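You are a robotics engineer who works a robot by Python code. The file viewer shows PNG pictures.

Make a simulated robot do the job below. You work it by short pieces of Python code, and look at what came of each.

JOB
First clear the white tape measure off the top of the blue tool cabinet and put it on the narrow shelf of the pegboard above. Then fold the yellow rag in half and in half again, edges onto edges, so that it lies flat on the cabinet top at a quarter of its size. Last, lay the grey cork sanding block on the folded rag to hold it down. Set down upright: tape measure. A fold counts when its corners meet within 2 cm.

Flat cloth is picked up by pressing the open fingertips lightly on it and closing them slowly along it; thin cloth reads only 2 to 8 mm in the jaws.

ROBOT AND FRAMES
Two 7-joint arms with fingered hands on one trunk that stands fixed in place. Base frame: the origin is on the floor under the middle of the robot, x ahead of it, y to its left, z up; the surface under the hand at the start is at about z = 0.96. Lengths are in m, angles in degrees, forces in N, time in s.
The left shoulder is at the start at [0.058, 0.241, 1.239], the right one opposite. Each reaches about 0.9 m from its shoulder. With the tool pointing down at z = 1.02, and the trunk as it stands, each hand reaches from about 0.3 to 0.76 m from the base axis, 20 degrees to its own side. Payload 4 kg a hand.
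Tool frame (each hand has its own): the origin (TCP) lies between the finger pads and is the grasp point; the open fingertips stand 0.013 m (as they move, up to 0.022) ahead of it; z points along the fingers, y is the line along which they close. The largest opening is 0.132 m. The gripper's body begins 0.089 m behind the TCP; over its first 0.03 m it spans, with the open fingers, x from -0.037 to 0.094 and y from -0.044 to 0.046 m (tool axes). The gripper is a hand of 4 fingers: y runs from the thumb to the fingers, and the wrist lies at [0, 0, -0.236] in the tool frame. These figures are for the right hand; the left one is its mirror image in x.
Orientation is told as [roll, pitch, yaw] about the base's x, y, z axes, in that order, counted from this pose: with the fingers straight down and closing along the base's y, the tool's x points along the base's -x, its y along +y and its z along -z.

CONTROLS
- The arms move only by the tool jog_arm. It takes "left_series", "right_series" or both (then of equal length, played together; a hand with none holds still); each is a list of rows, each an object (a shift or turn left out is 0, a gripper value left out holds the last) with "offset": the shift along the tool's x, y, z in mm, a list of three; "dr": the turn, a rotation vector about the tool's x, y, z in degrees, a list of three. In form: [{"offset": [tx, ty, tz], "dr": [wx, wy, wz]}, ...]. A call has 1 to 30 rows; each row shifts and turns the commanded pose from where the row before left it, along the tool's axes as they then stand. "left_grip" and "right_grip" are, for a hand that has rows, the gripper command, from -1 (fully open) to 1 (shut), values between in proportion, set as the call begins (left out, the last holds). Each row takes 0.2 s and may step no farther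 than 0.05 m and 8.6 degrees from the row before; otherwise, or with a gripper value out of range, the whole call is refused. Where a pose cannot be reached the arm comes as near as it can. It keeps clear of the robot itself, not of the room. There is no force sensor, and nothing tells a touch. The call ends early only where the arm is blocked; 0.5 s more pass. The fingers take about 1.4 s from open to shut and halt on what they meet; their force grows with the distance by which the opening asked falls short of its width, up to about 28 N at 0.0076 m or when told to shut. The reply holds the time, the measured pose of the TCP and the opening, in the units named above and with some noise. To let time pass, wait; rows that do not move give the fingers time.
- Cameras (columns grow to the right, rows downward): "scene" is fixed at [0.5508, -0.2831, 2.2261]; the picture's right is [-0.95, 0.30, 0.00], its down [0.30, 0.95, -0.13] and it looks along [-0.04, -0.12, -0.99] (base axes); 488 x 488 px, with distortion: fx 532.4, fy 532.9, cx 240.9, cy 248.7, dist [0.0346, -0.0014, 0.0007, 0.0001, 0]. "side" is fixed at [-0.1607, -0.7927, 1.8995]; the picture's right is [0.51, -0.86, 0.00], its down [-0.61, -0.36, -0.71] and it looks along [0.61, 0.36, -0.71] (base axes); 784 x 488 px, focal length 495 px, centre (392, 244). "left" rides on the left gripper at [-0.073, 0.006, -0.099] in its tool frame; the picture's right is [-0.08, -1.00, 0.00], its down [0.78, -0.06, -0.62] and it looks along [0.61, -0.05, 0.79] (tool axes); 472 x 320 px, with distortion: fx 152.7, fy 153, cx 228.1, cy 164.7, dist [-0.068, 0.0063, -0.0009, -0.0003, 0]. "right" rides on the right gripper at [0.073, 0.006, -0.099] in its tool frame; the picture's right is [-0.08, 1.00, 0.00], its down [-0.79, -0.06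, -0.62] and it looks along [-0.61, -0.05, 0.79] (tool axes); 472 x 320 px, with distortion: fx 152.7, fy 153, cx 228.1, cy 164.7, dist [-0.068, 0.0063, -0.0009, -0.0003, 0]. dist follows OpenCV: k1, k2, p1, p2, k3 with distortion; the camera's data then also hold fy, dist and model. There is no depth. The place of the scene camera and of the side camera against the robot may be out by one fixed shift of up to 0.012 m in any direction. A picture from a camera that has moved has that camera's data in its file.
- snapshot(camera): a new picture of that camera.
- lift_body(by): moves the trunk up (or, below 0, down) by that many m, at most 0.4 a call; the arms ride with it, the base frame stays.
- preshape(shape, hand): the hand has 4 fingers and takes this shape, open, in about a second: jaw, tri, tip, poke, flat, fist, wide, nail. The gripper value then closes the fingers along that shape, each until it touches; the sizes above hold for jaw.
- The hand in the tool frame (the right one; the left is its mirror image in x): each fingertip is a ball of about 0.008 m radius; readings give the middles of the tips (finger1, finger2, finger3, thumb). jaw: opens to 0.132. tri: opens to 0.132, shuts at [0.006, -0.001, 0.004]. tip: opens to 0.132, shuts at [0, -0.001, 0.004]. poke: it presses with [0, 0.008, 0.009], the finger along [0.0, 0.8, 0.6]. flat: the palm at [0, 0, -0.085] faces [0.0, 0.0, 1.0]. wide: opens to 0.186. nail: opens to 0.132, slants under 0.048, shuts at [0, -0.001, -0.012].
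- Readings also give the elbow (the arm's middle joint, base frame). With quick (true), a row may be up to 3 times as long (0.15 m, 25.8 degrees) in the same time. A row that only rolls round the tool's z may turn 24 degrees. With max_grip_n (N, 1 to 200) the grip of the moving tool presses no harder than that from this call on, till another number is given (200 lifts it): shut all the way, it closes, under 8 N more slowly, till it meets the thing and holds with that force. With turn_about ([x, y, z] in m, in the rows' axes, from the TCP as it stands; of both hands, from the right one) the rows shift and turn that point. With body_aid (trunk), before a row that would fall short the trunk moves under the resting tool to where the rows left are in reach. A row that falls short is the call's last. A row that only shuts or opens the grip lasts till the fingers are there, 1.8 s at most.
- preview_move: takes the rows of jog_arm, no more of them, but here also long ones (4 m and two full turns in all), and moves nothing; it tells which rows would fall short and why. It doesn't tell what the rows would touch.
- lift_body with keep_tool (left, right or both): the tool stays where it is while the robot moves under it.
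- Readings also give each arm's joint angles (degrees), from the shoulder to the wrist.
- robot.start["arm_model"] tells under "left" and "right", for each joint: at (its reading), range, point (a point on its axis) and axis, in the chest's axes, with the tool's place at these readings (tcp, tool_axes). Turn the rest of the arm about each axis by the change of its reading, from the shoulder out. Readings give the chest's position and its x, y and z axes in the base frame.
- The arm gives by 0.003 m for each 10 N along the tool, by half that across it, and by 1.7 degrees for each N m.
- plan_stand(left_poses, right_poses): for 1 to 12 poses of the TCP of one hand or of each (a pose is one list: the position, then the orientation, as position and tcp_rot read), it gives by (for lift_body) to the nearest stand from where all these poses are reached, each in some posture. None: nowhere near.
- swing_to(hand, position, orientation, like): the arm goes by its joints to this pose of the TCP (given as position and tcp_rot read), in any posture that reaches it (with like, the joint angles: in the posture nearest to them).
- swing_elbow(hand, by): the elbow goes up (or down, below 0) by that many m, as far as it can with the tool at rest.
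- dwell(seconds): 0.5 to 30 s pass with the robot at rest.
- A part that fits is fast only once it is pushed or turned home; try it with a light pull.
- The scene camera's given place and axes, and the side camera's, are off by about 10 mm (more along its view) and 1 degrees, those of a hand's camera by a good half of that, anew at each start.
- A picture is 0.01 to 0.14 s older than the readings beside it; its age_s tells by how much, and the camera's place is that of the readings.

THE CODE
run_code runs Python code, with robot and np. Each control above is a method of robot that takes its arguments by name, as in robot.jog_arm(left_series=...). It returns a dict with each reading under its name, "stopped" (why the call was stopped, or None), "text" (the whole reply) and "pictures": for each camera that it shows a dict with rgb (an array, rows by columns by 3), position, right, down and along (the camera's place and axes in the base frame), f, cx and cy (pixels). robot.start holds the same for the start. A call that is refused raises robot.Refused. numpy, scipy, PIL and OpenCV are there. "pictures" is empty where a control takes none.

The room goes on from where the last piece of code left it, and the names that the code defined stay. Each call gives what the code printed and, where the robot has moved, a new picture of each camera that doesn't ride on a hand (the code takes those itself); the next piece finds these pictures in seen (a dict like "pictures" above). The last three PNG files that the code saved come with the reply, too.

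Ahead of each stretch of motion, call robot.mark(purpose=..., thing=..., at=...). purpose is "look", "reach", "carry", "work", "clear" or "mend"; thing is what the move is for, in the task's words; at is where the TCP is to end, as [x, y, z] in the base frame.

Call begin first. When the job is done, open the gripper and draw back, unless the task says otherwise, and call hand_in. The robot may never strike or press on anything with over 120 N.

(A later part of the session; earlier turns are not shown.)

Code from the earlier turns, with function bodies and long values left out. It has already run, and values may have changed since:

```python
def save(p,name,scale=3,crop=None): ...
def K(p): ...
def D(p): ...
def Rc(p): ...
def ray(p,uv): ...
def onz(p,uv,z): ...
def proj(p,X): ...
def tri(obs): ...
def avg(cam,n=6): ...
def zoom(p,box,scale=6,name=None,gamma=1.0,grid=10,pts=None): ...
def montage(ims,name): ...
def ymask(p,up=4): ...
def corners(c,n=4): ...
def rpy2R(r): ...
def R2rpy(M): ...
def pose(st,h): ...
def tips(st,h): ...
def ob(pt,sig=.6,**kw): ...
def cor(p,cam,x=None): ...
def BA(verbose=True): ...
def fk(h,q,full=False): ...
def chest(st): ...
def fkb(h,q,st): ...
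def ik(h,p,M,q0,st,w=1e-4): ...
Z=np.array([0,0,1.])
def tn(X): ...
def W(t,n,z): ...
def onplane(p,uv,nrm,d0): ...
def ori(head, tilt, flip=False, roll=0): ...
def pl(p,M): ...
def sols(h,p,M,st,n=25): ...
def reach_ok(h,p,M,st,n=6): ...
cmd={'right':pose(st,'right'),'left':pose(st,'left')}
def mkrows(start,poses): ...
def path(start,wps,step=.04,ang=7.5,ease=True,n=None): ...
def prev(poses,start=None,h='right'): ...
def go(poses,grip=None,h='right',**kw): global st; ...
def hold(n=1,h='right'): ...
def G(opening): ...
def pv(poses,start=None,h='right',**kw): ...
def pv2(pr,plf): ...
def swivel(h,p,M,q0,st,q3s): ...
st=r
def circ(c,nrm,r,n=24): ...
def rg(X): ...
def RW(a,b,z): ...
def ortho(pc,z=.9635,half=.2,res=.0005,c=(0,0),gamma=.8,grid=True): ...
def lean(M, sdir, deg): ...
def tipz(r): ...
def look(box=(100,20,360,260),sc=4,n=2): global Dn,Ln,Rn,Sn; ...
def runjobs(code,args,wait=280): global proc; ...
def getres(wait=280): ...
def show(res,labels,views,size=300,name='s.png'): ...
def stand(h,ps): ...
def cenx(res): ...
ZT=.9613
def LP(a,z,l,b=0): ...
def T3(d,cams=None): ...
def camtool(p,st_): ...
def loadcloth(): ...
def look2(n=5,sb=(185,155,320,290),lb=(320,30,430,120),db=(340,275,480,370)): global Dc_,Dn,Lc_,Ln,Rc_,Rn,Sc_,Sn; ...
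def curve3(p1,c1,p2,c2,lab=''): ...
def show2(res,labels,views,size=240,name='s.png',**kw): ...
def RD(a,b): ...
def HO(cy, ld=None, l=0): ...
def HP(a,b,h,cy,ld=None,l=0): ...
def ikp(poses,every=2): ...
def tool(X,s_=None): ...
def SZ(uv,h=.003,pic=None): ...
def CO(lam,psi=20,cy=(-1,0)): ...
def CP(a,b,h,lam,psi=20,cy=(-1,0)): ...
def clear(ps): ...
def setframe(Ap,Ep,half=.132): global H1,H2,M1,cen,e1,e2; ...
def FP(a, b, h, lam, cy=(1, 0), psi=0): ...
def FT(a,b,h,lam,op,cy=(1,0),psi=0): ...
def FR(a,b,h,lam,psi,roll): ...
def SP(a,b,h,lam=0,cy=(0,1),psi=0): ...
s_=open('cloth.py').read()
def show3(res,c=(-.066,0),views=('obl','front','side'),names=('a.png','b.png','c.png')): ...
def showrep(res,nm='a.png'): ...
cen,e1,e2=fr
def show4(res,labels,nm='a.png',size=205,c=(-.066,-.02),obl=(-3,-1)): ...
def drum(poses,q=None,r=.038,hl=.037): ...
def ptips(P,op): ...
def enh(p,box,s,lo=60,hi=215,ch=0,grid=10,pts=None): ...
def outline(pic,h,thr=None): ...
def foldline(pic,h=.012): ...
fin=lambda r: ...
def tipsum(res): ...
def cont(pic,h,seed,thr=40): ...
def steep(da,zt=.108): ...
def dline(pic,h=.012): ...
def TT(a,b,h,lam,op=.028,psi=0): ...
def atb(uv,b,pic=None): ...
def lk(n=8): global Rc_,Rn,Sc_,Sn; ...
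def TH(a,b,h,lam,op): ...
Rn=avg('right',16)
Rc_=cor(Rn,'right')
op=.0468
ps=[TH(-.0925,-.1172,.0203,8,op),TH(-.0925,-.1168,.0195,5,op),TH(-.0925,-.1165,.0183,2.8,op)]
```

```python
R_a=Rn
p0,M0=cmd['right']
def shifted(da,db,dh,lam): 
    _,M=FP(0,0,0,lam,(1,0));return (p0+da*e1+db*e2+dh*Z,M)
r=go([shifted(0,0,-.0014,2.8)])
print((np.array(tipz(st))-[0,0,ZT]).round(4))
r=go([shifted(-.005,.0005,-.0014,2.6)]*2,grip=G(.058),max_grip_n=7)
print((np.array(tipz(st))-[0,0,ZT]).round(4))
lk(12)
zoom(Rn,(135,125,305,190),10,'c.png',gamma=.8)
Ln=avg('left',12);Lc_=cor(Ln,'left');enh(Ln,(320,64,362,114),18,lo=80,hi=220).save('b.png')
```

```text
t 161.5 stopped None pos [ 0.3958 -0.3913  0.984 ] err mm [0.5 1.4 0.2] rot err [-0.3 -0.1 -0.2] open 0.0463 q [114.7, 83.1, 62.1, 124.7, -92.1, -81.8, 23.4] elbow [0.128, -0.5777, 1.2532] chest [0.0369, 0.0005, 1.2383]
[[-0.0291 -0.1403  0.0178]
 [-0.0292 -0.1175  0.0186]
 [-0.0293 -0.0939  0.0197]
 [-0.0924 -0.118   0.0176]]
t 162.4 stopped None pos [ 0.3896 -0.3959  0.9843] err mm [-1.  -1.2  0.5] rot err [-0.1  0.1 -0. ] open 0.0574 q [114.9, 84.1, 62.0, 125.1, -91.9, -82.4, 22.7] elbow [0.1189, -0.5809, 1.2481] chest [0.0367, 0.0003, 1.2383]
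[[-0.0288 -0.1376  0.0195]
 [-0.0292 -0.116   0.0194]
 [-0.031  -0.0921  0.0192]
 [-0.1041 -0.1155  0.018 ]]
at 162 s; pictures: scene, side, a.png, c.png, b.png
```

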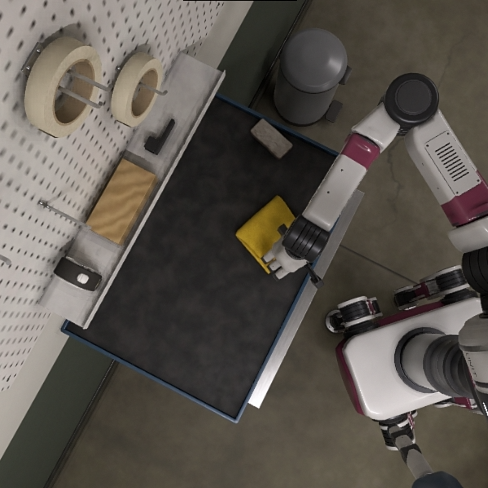

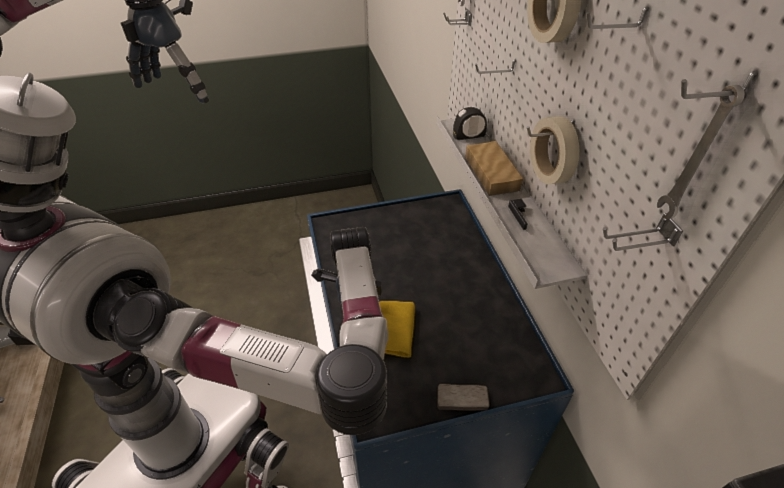

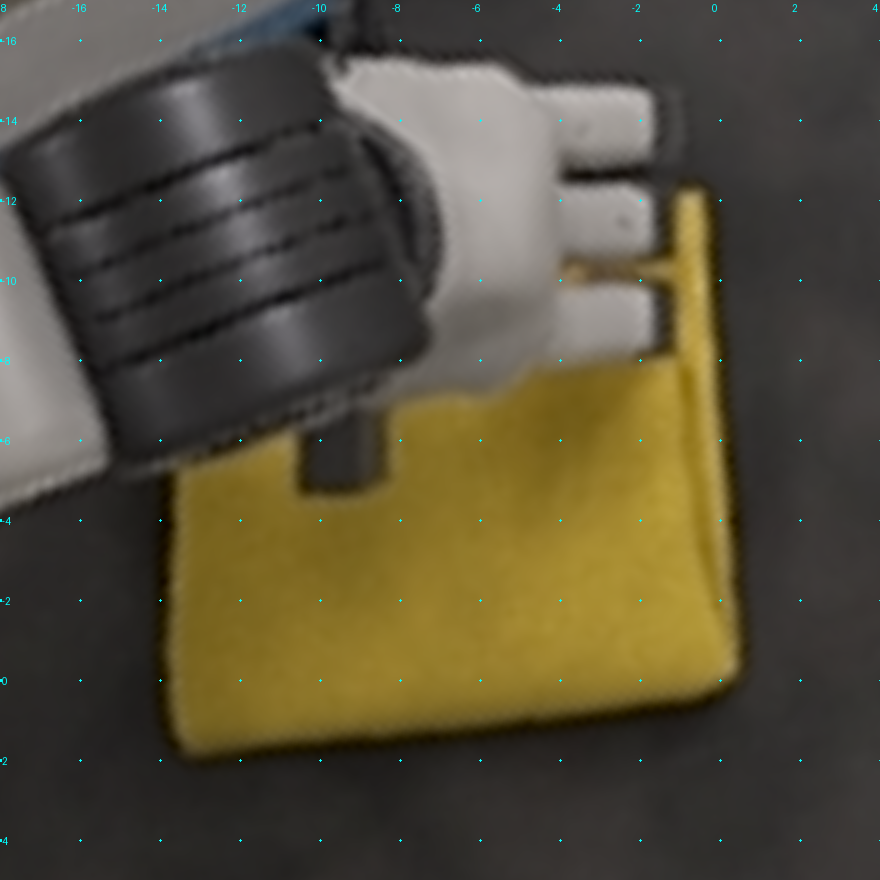

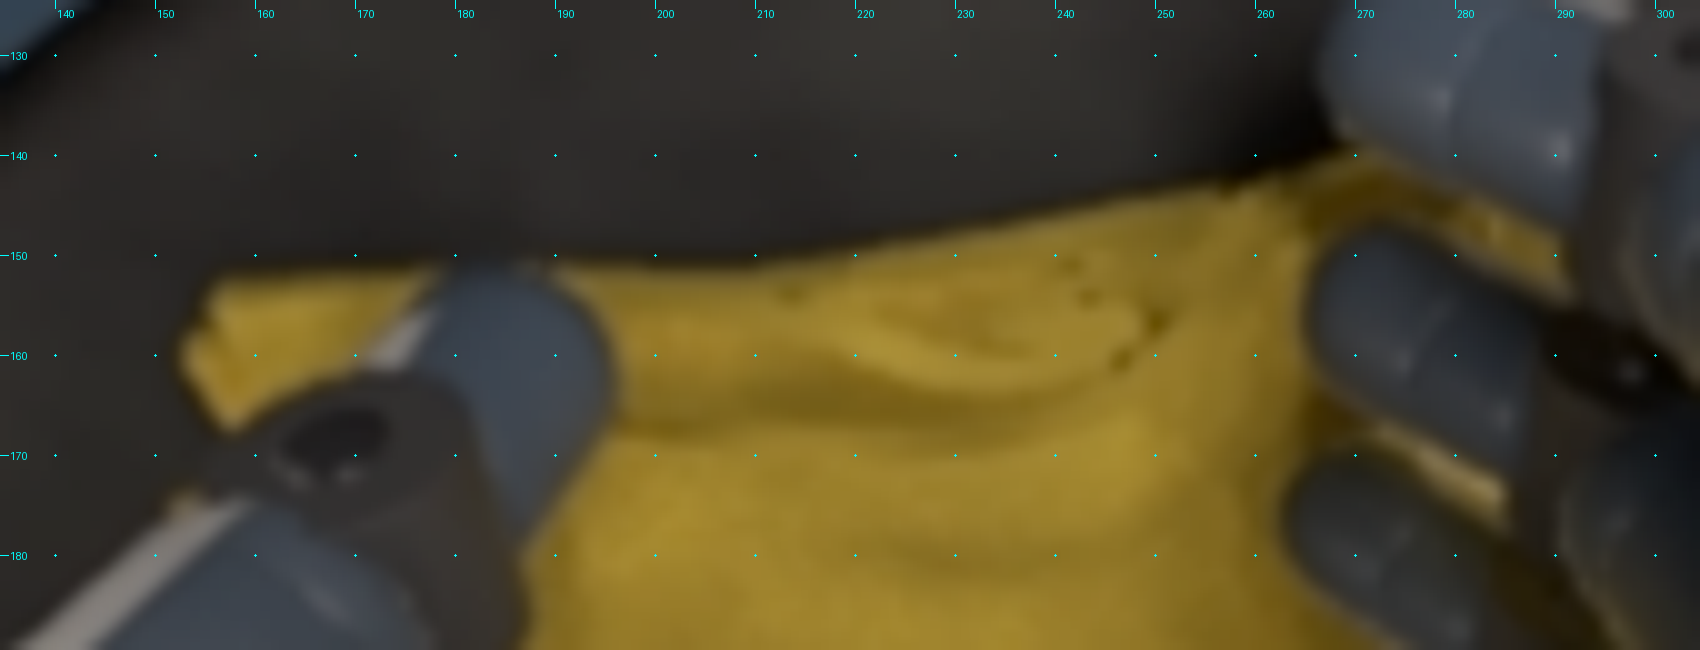

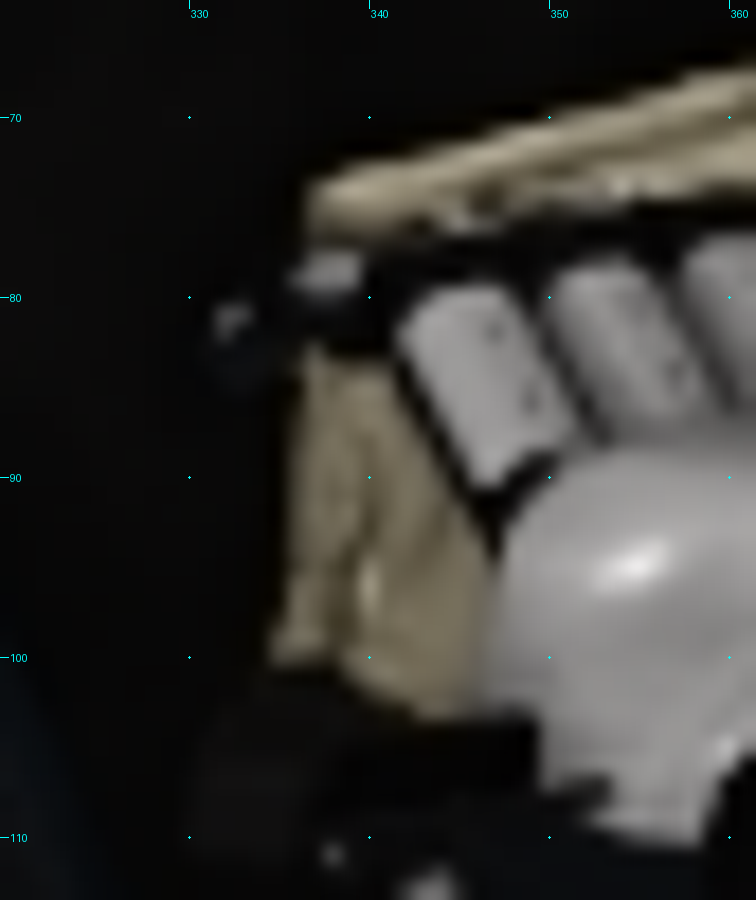

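```python
Rn=avg('right',24);Rc_=cor(Rn,'right')
for n,uv,h in [('A',(153,159.5),.002),('B',(156,153),.007),('E',(152,175),.014),('thumb',(184,162.5),.018),('Zlow',(233,157),.013),('Zup',(248.5,157),.018)]: print(n,SZ(uv,h,Rc_))
Ra=cor(R_a,'right')
for n,uv,h in [('A',(150.5,156),.002),('B',(154,150),.007),('E',(154,169),.014),('thumb',(190,162),.0196),('Zlow',(230,157),.013),('Zup',(247,160),.02)]: print('before',n,SZ(uv,h,Ra))
enh(Rn,(145,135,275,185),14,lo=95,hi=185).save('c.png')
enh(R_a,(145,135,275,185),14,lo=95,hi=185).save('b.png')
```

```text
A [-0.1405 -0.1103  0.002 ]
B [-0.1322 -0.1202  0.007 ]
E [-0.1408 -0.1012  0.014 ]
thumb [-0.1061 -0.1151  0.018 ]
Zlow [-0.0645 -0.1128  0.013 ]
Zup [-0.0517 -0.1149  0.018 ]
before A [-0.1365 -0.1163  0.002 ]
before B [-0.128  -0.1253  0.007 ]
before E [-0.1315 -0.1098  0.014 ]
before thumb [-0.0957 -0.1178  0.0196]
before Zlow [-0.0621 -0.1145  0.013 ]
before Zup [-0.0482 -0.1148  0.02  ]
at 162 s; pictures: c.png, b.png
```

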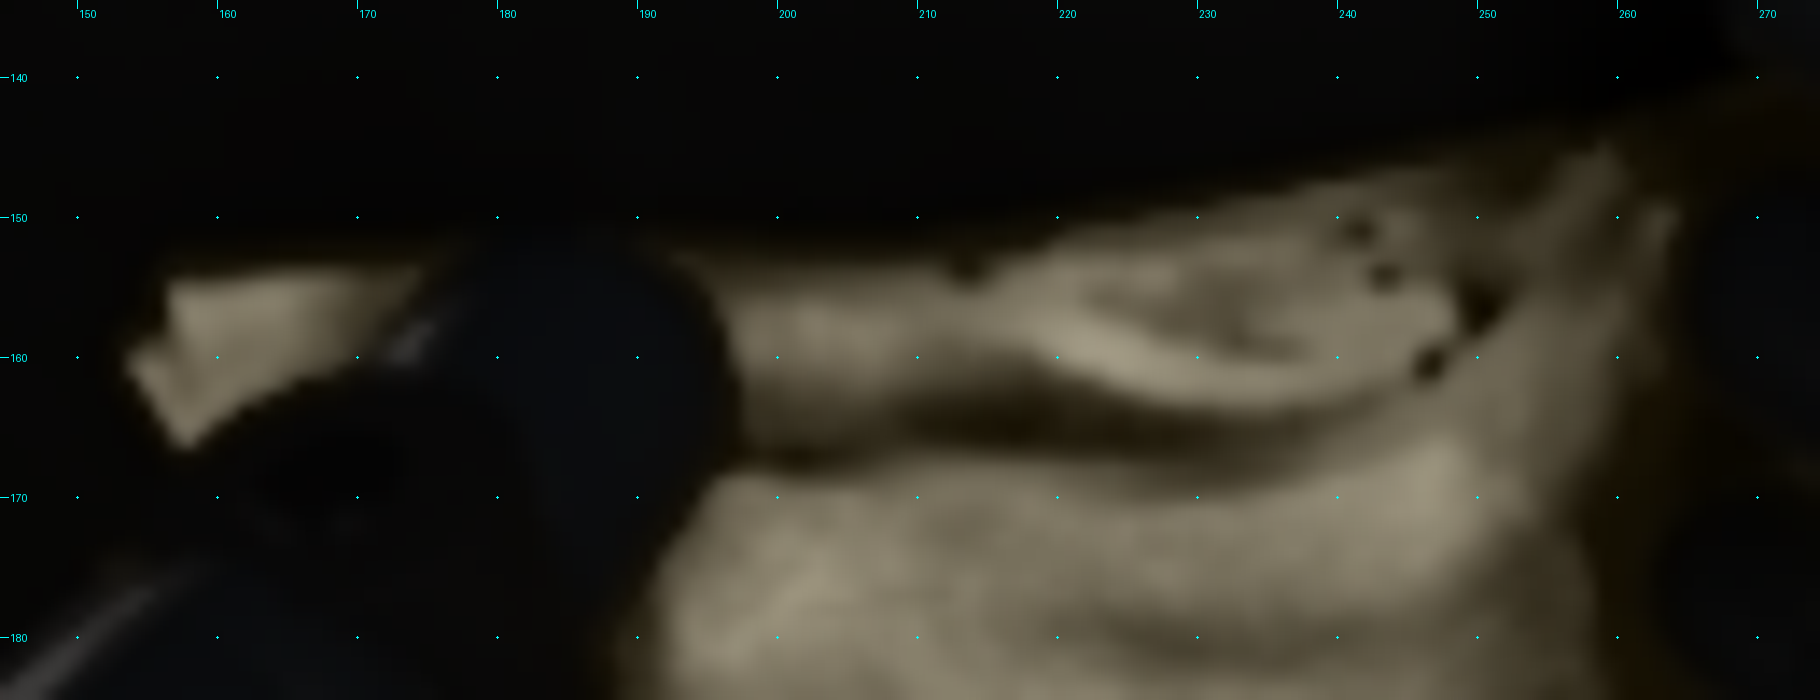

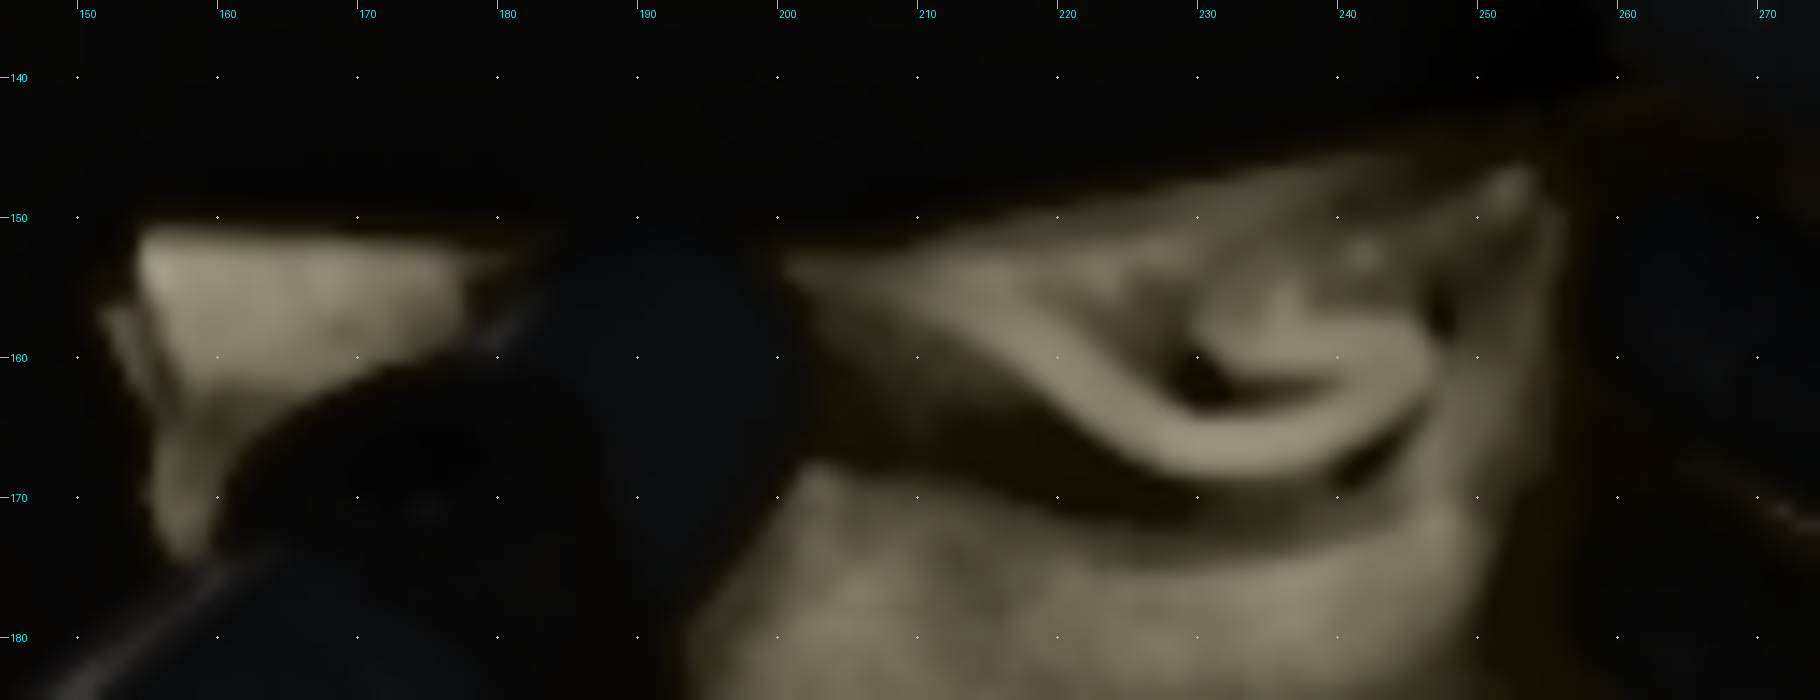

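```python
R_b=Rn
r=go([shifted(-.005,.0012,-.0029,3.8)])
print((np.array(tipz(st))-[0,0,ZT]).round(4))
r=go([shifted(-.009,.0022,-.0029,3.5),shifted(-.012,.003,-.0029,3.3)],grip=G(.071),max_grip_n=7)
print((np.array(tipz(st))-[0,0,ZT]).round(4))
lk(16)
zoom(Rn,(135,125,305,190),10,'c.png',gamma=.8)
enh(Rn,(145,135,275,185),14,lo=95,hi=185).save('b.png')
```

```text
t 163.1 stopped None pos [ 0.3909 -0.3958  0.9847] err mm [ 0.  -0.4  2.4] rot err [-0.3  0.1 -0.2] open 0.0599 q [115.0, 84.9, 62.1, 125.8, -92.8, -81.8, 22.8] elbow [0.1134, -0.5792, 1.2475] chest [0.0368, 0.0004, 1.2383]
[[-0.0274 -0.1372  0.0206]
 [-0.0268 -0.1161  0.0209]
 [-0.0268 -0.0911  0.0207]
 [-0.1048 -0.1145  0.0168]]
t 164.0 stopped None pos [ 0.3853 -0.3993  0.9838] err mm [ 0.5 -0.   1.5] rot err [ 0.1 -0.2 -0.2] open 0.0746 q [115.2, 86.1, 62.0, 126.1, -92.7, -82.2, 22.0] elbow [0.1094, -0.5817, 1.2467] chest [0.0368, 0.0004, 1.2382]
[[-0.0282 -0.1364  0.0197]
 [-0.0244 -0.1129  0.0199]
 [-0.0253 -0.0906  0.0197]
 [-0.1187 -0.1137  0.0161]]
at 165 s; pictures: scene, side, a.png, c.png, b.png
```

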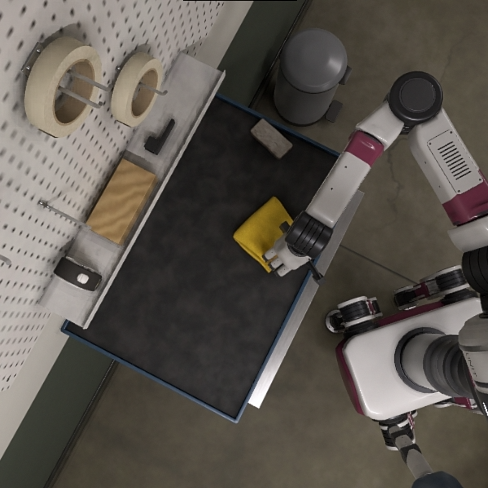

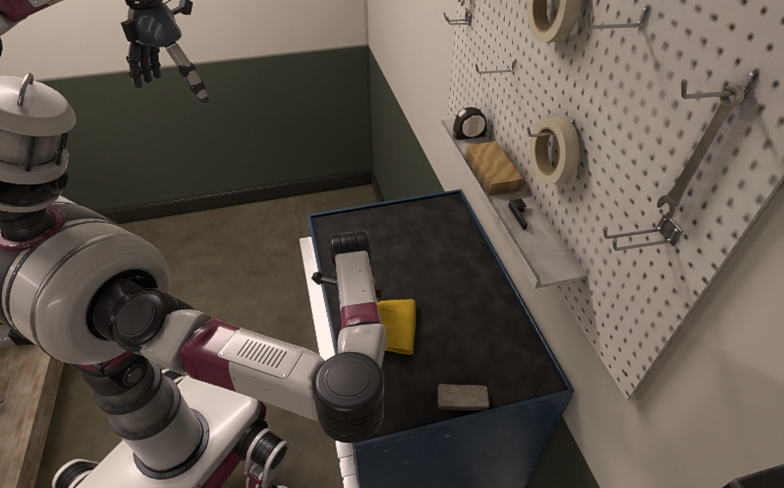

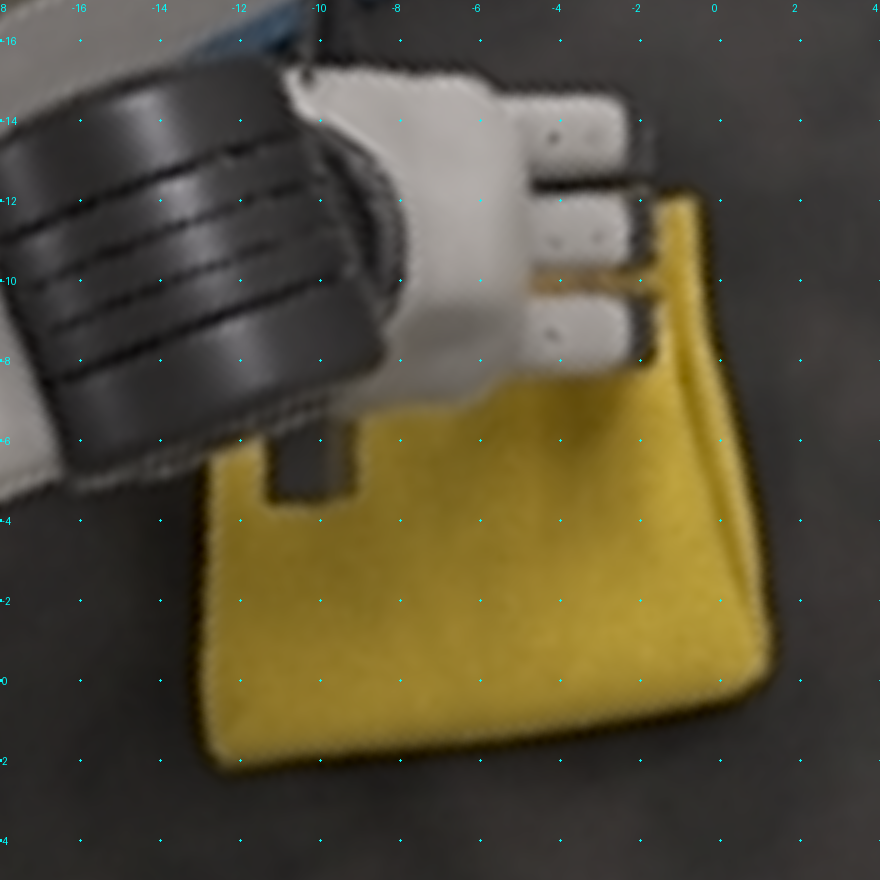

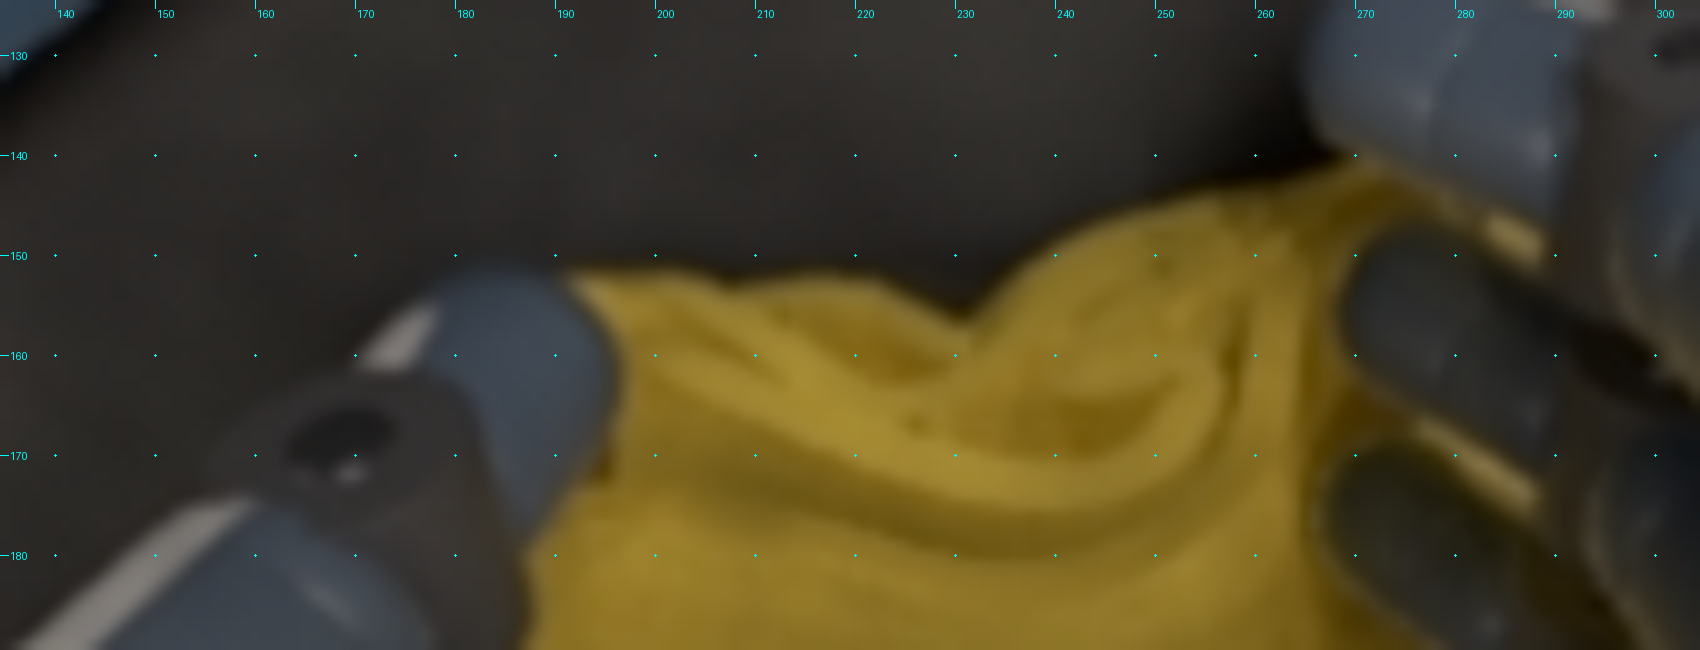

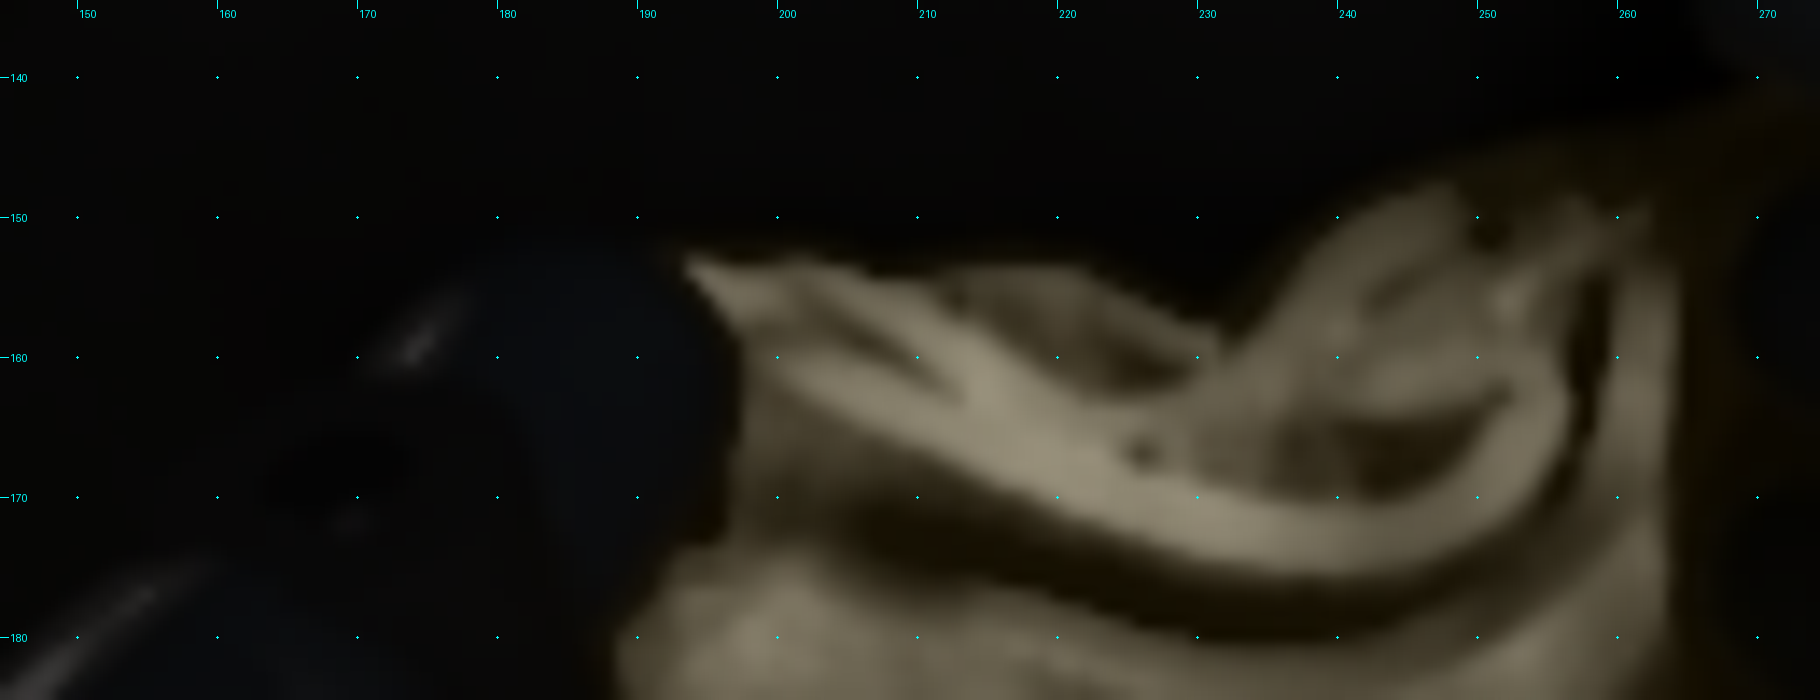

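```python
lk(6)
```

```text
at 165 s; pictures: c.png, a.png
```

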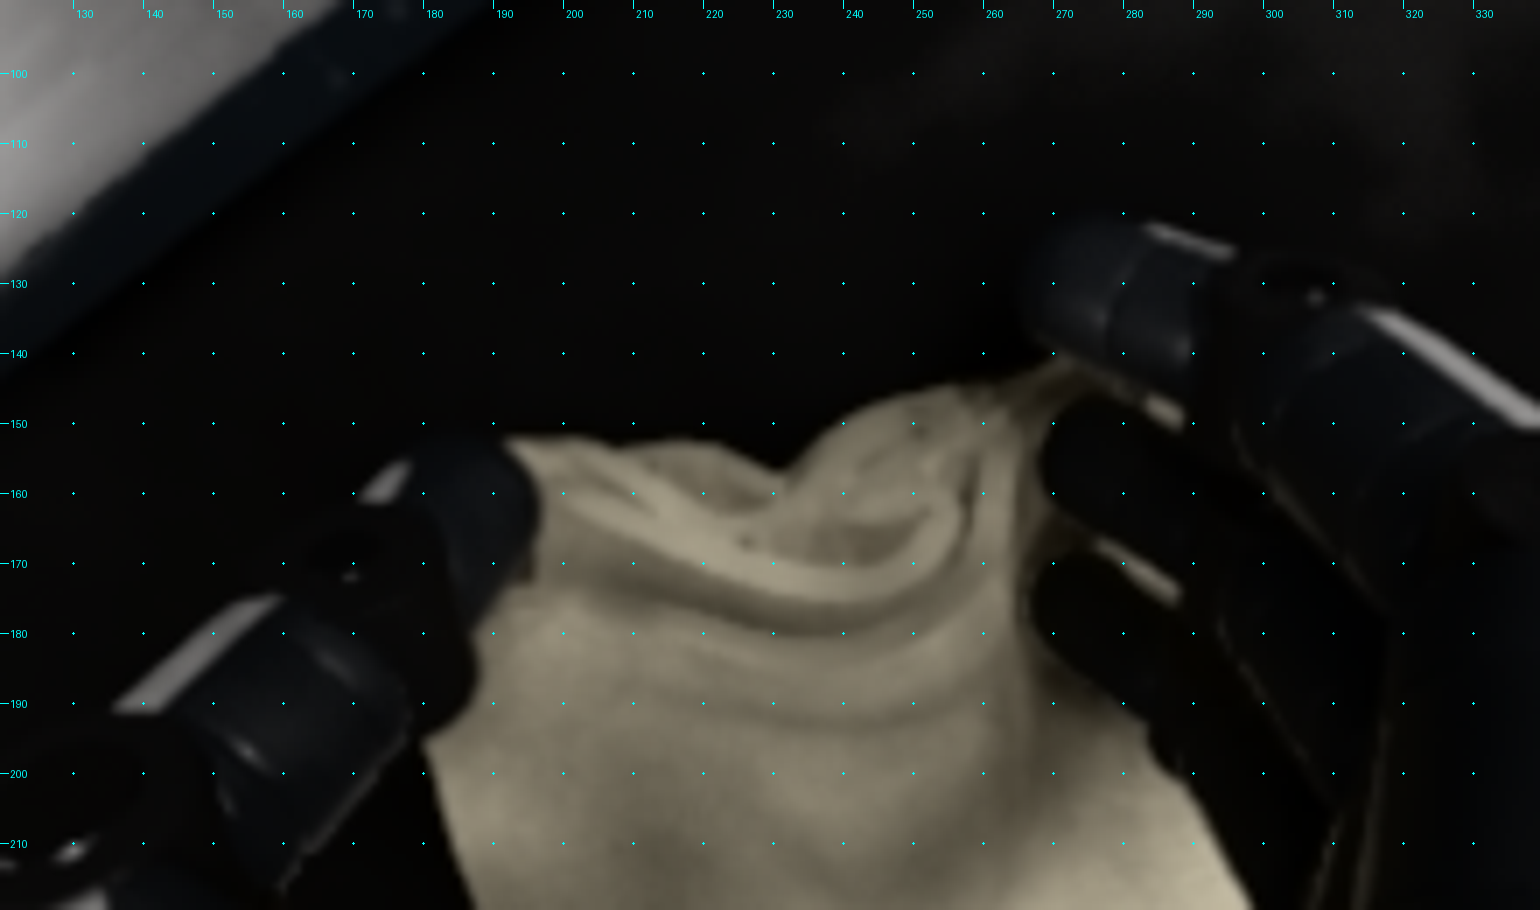

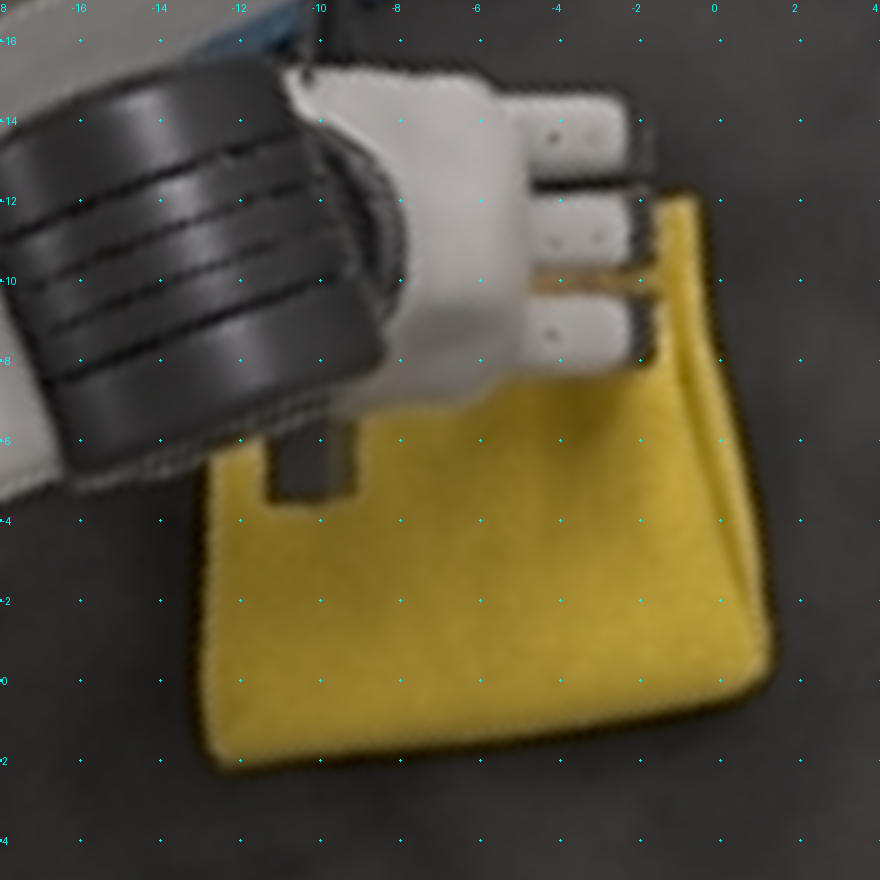

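```python
r=robot.snapshot(camera='right')
print(r.keys())
print(r['text'][:2500])
look2(5,sb=(215,175,335,295),lb=(315,50,405,135),db=(330,265,450,375))
```

```text
dict_keys(['stopped', 'text', 'taken', 'pictures'])
taken
at 165 s; pictures: a.png, b.png, c.png
```

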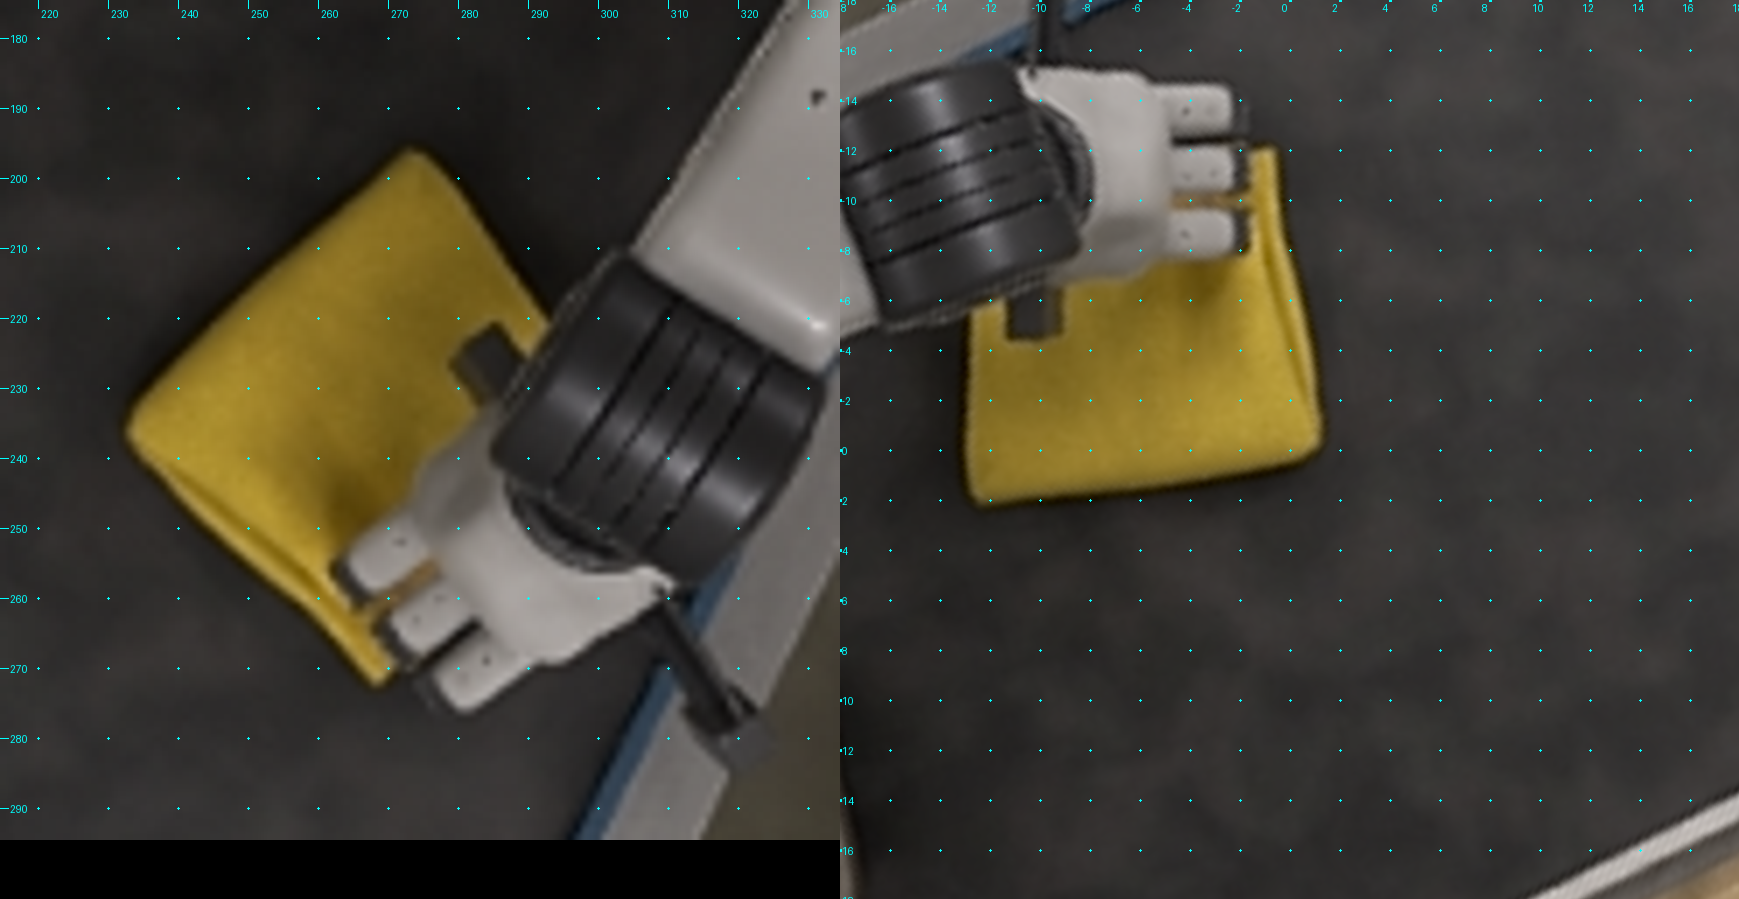

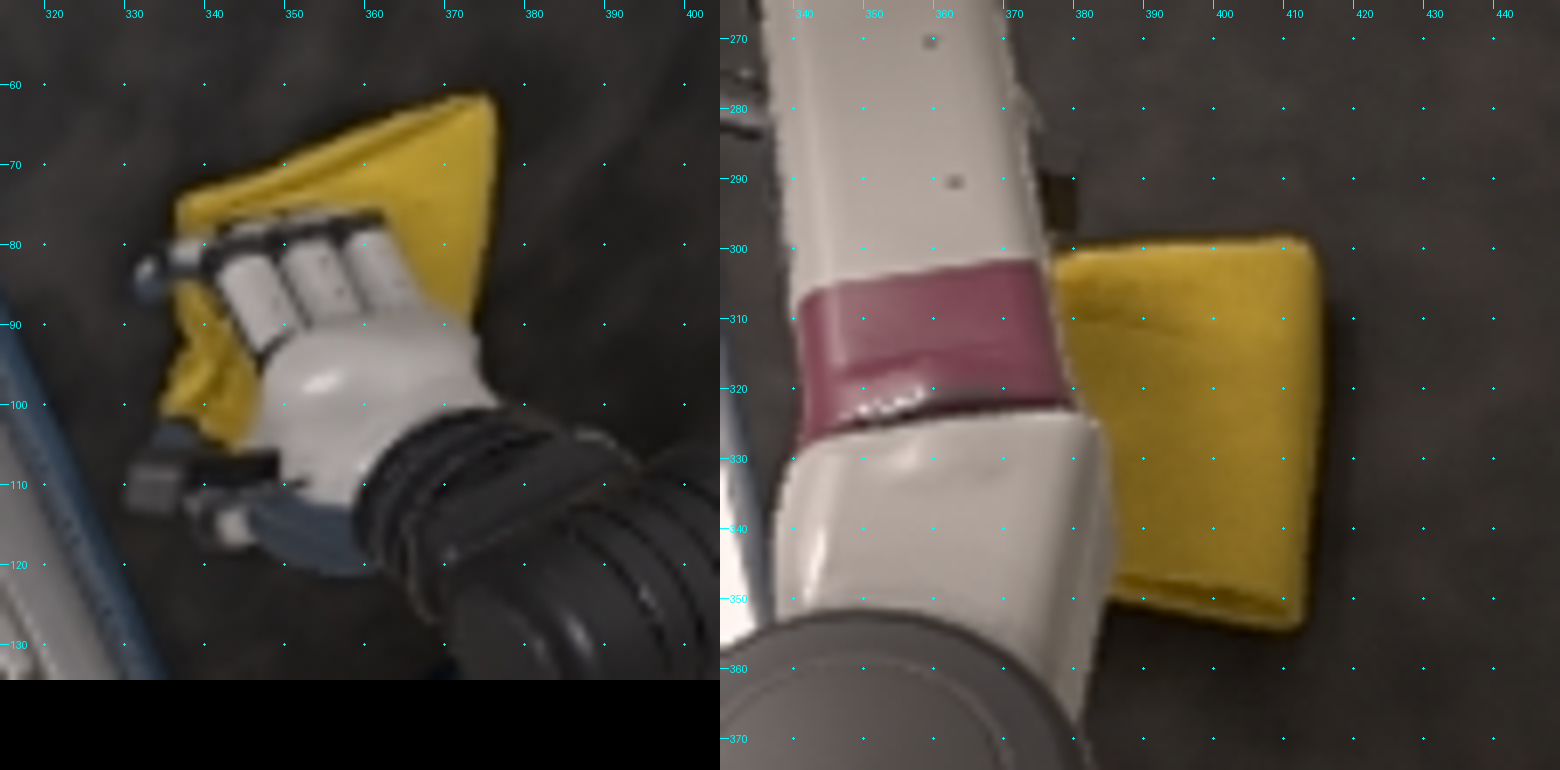

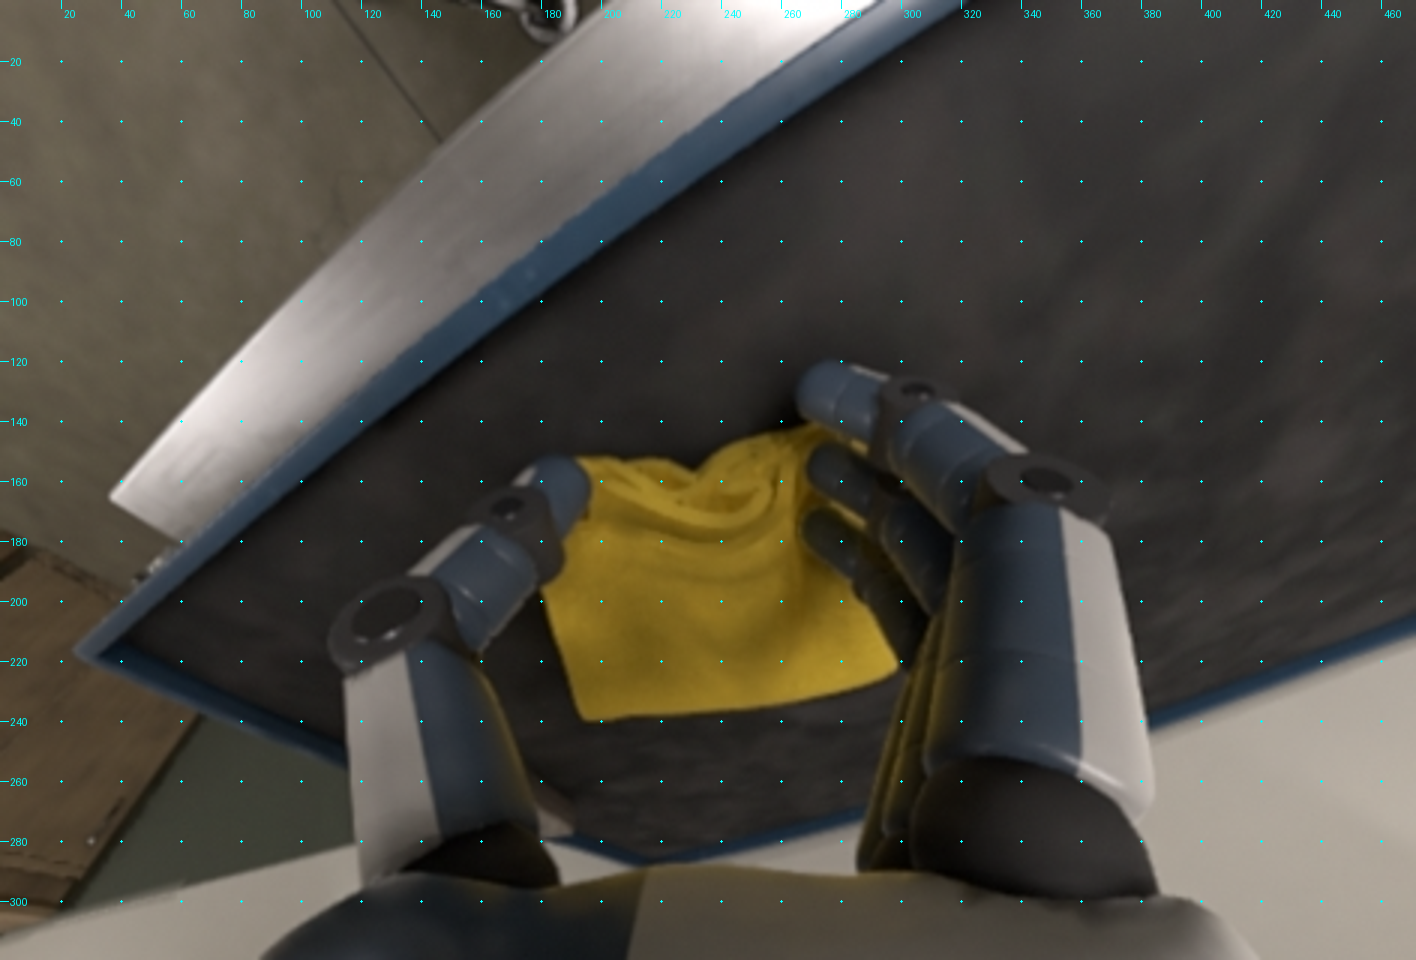

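```python
Rn=avg('right',14);Rc_=cor(Rn,'right')
a=np.asarray(Rn['rgb'],float)
g=a[...,0]*.6+a[...,1]*.4
from scipy.ndimage import gaussian_filter as gf
sh=g+2.0*(g-gf(g,1.2))
q=dict(Rn);q['rgb']=np.repeat(np.clip((sh-70)/(175-70),0,1)[...,None]*255,3,-1)
zoom(q,(180,135,280,200),15,'c.png',grid=10)
print(st.keys())
print(tipz(st))
```

```text
dict_keys(['stopped', 'text', 't', 'left_position', 'left_tcp_rot', 'left_opening', 'left_shape', 'left_fingertips', 'left_joint angles', 'left_elbow', 'right_position', 'right_tcp_rot', 'right_opening', 'right_shape', 'right_fingertips', 'right_joint angles', 'right_elbow', "right joints allow a turn about the tool's z of", 'trunk travel left (down, up)', 'chest position', 'chest axes', 'pictures'])
[[-0.0282, -0.1364, 0.981], [-0.0244, -0.1129, 0.9812], [-0.0253, -0.0906, 0.981], [-0.1187, -0.1137, 0.9774]]
at 165 s; pictures: c.png
```

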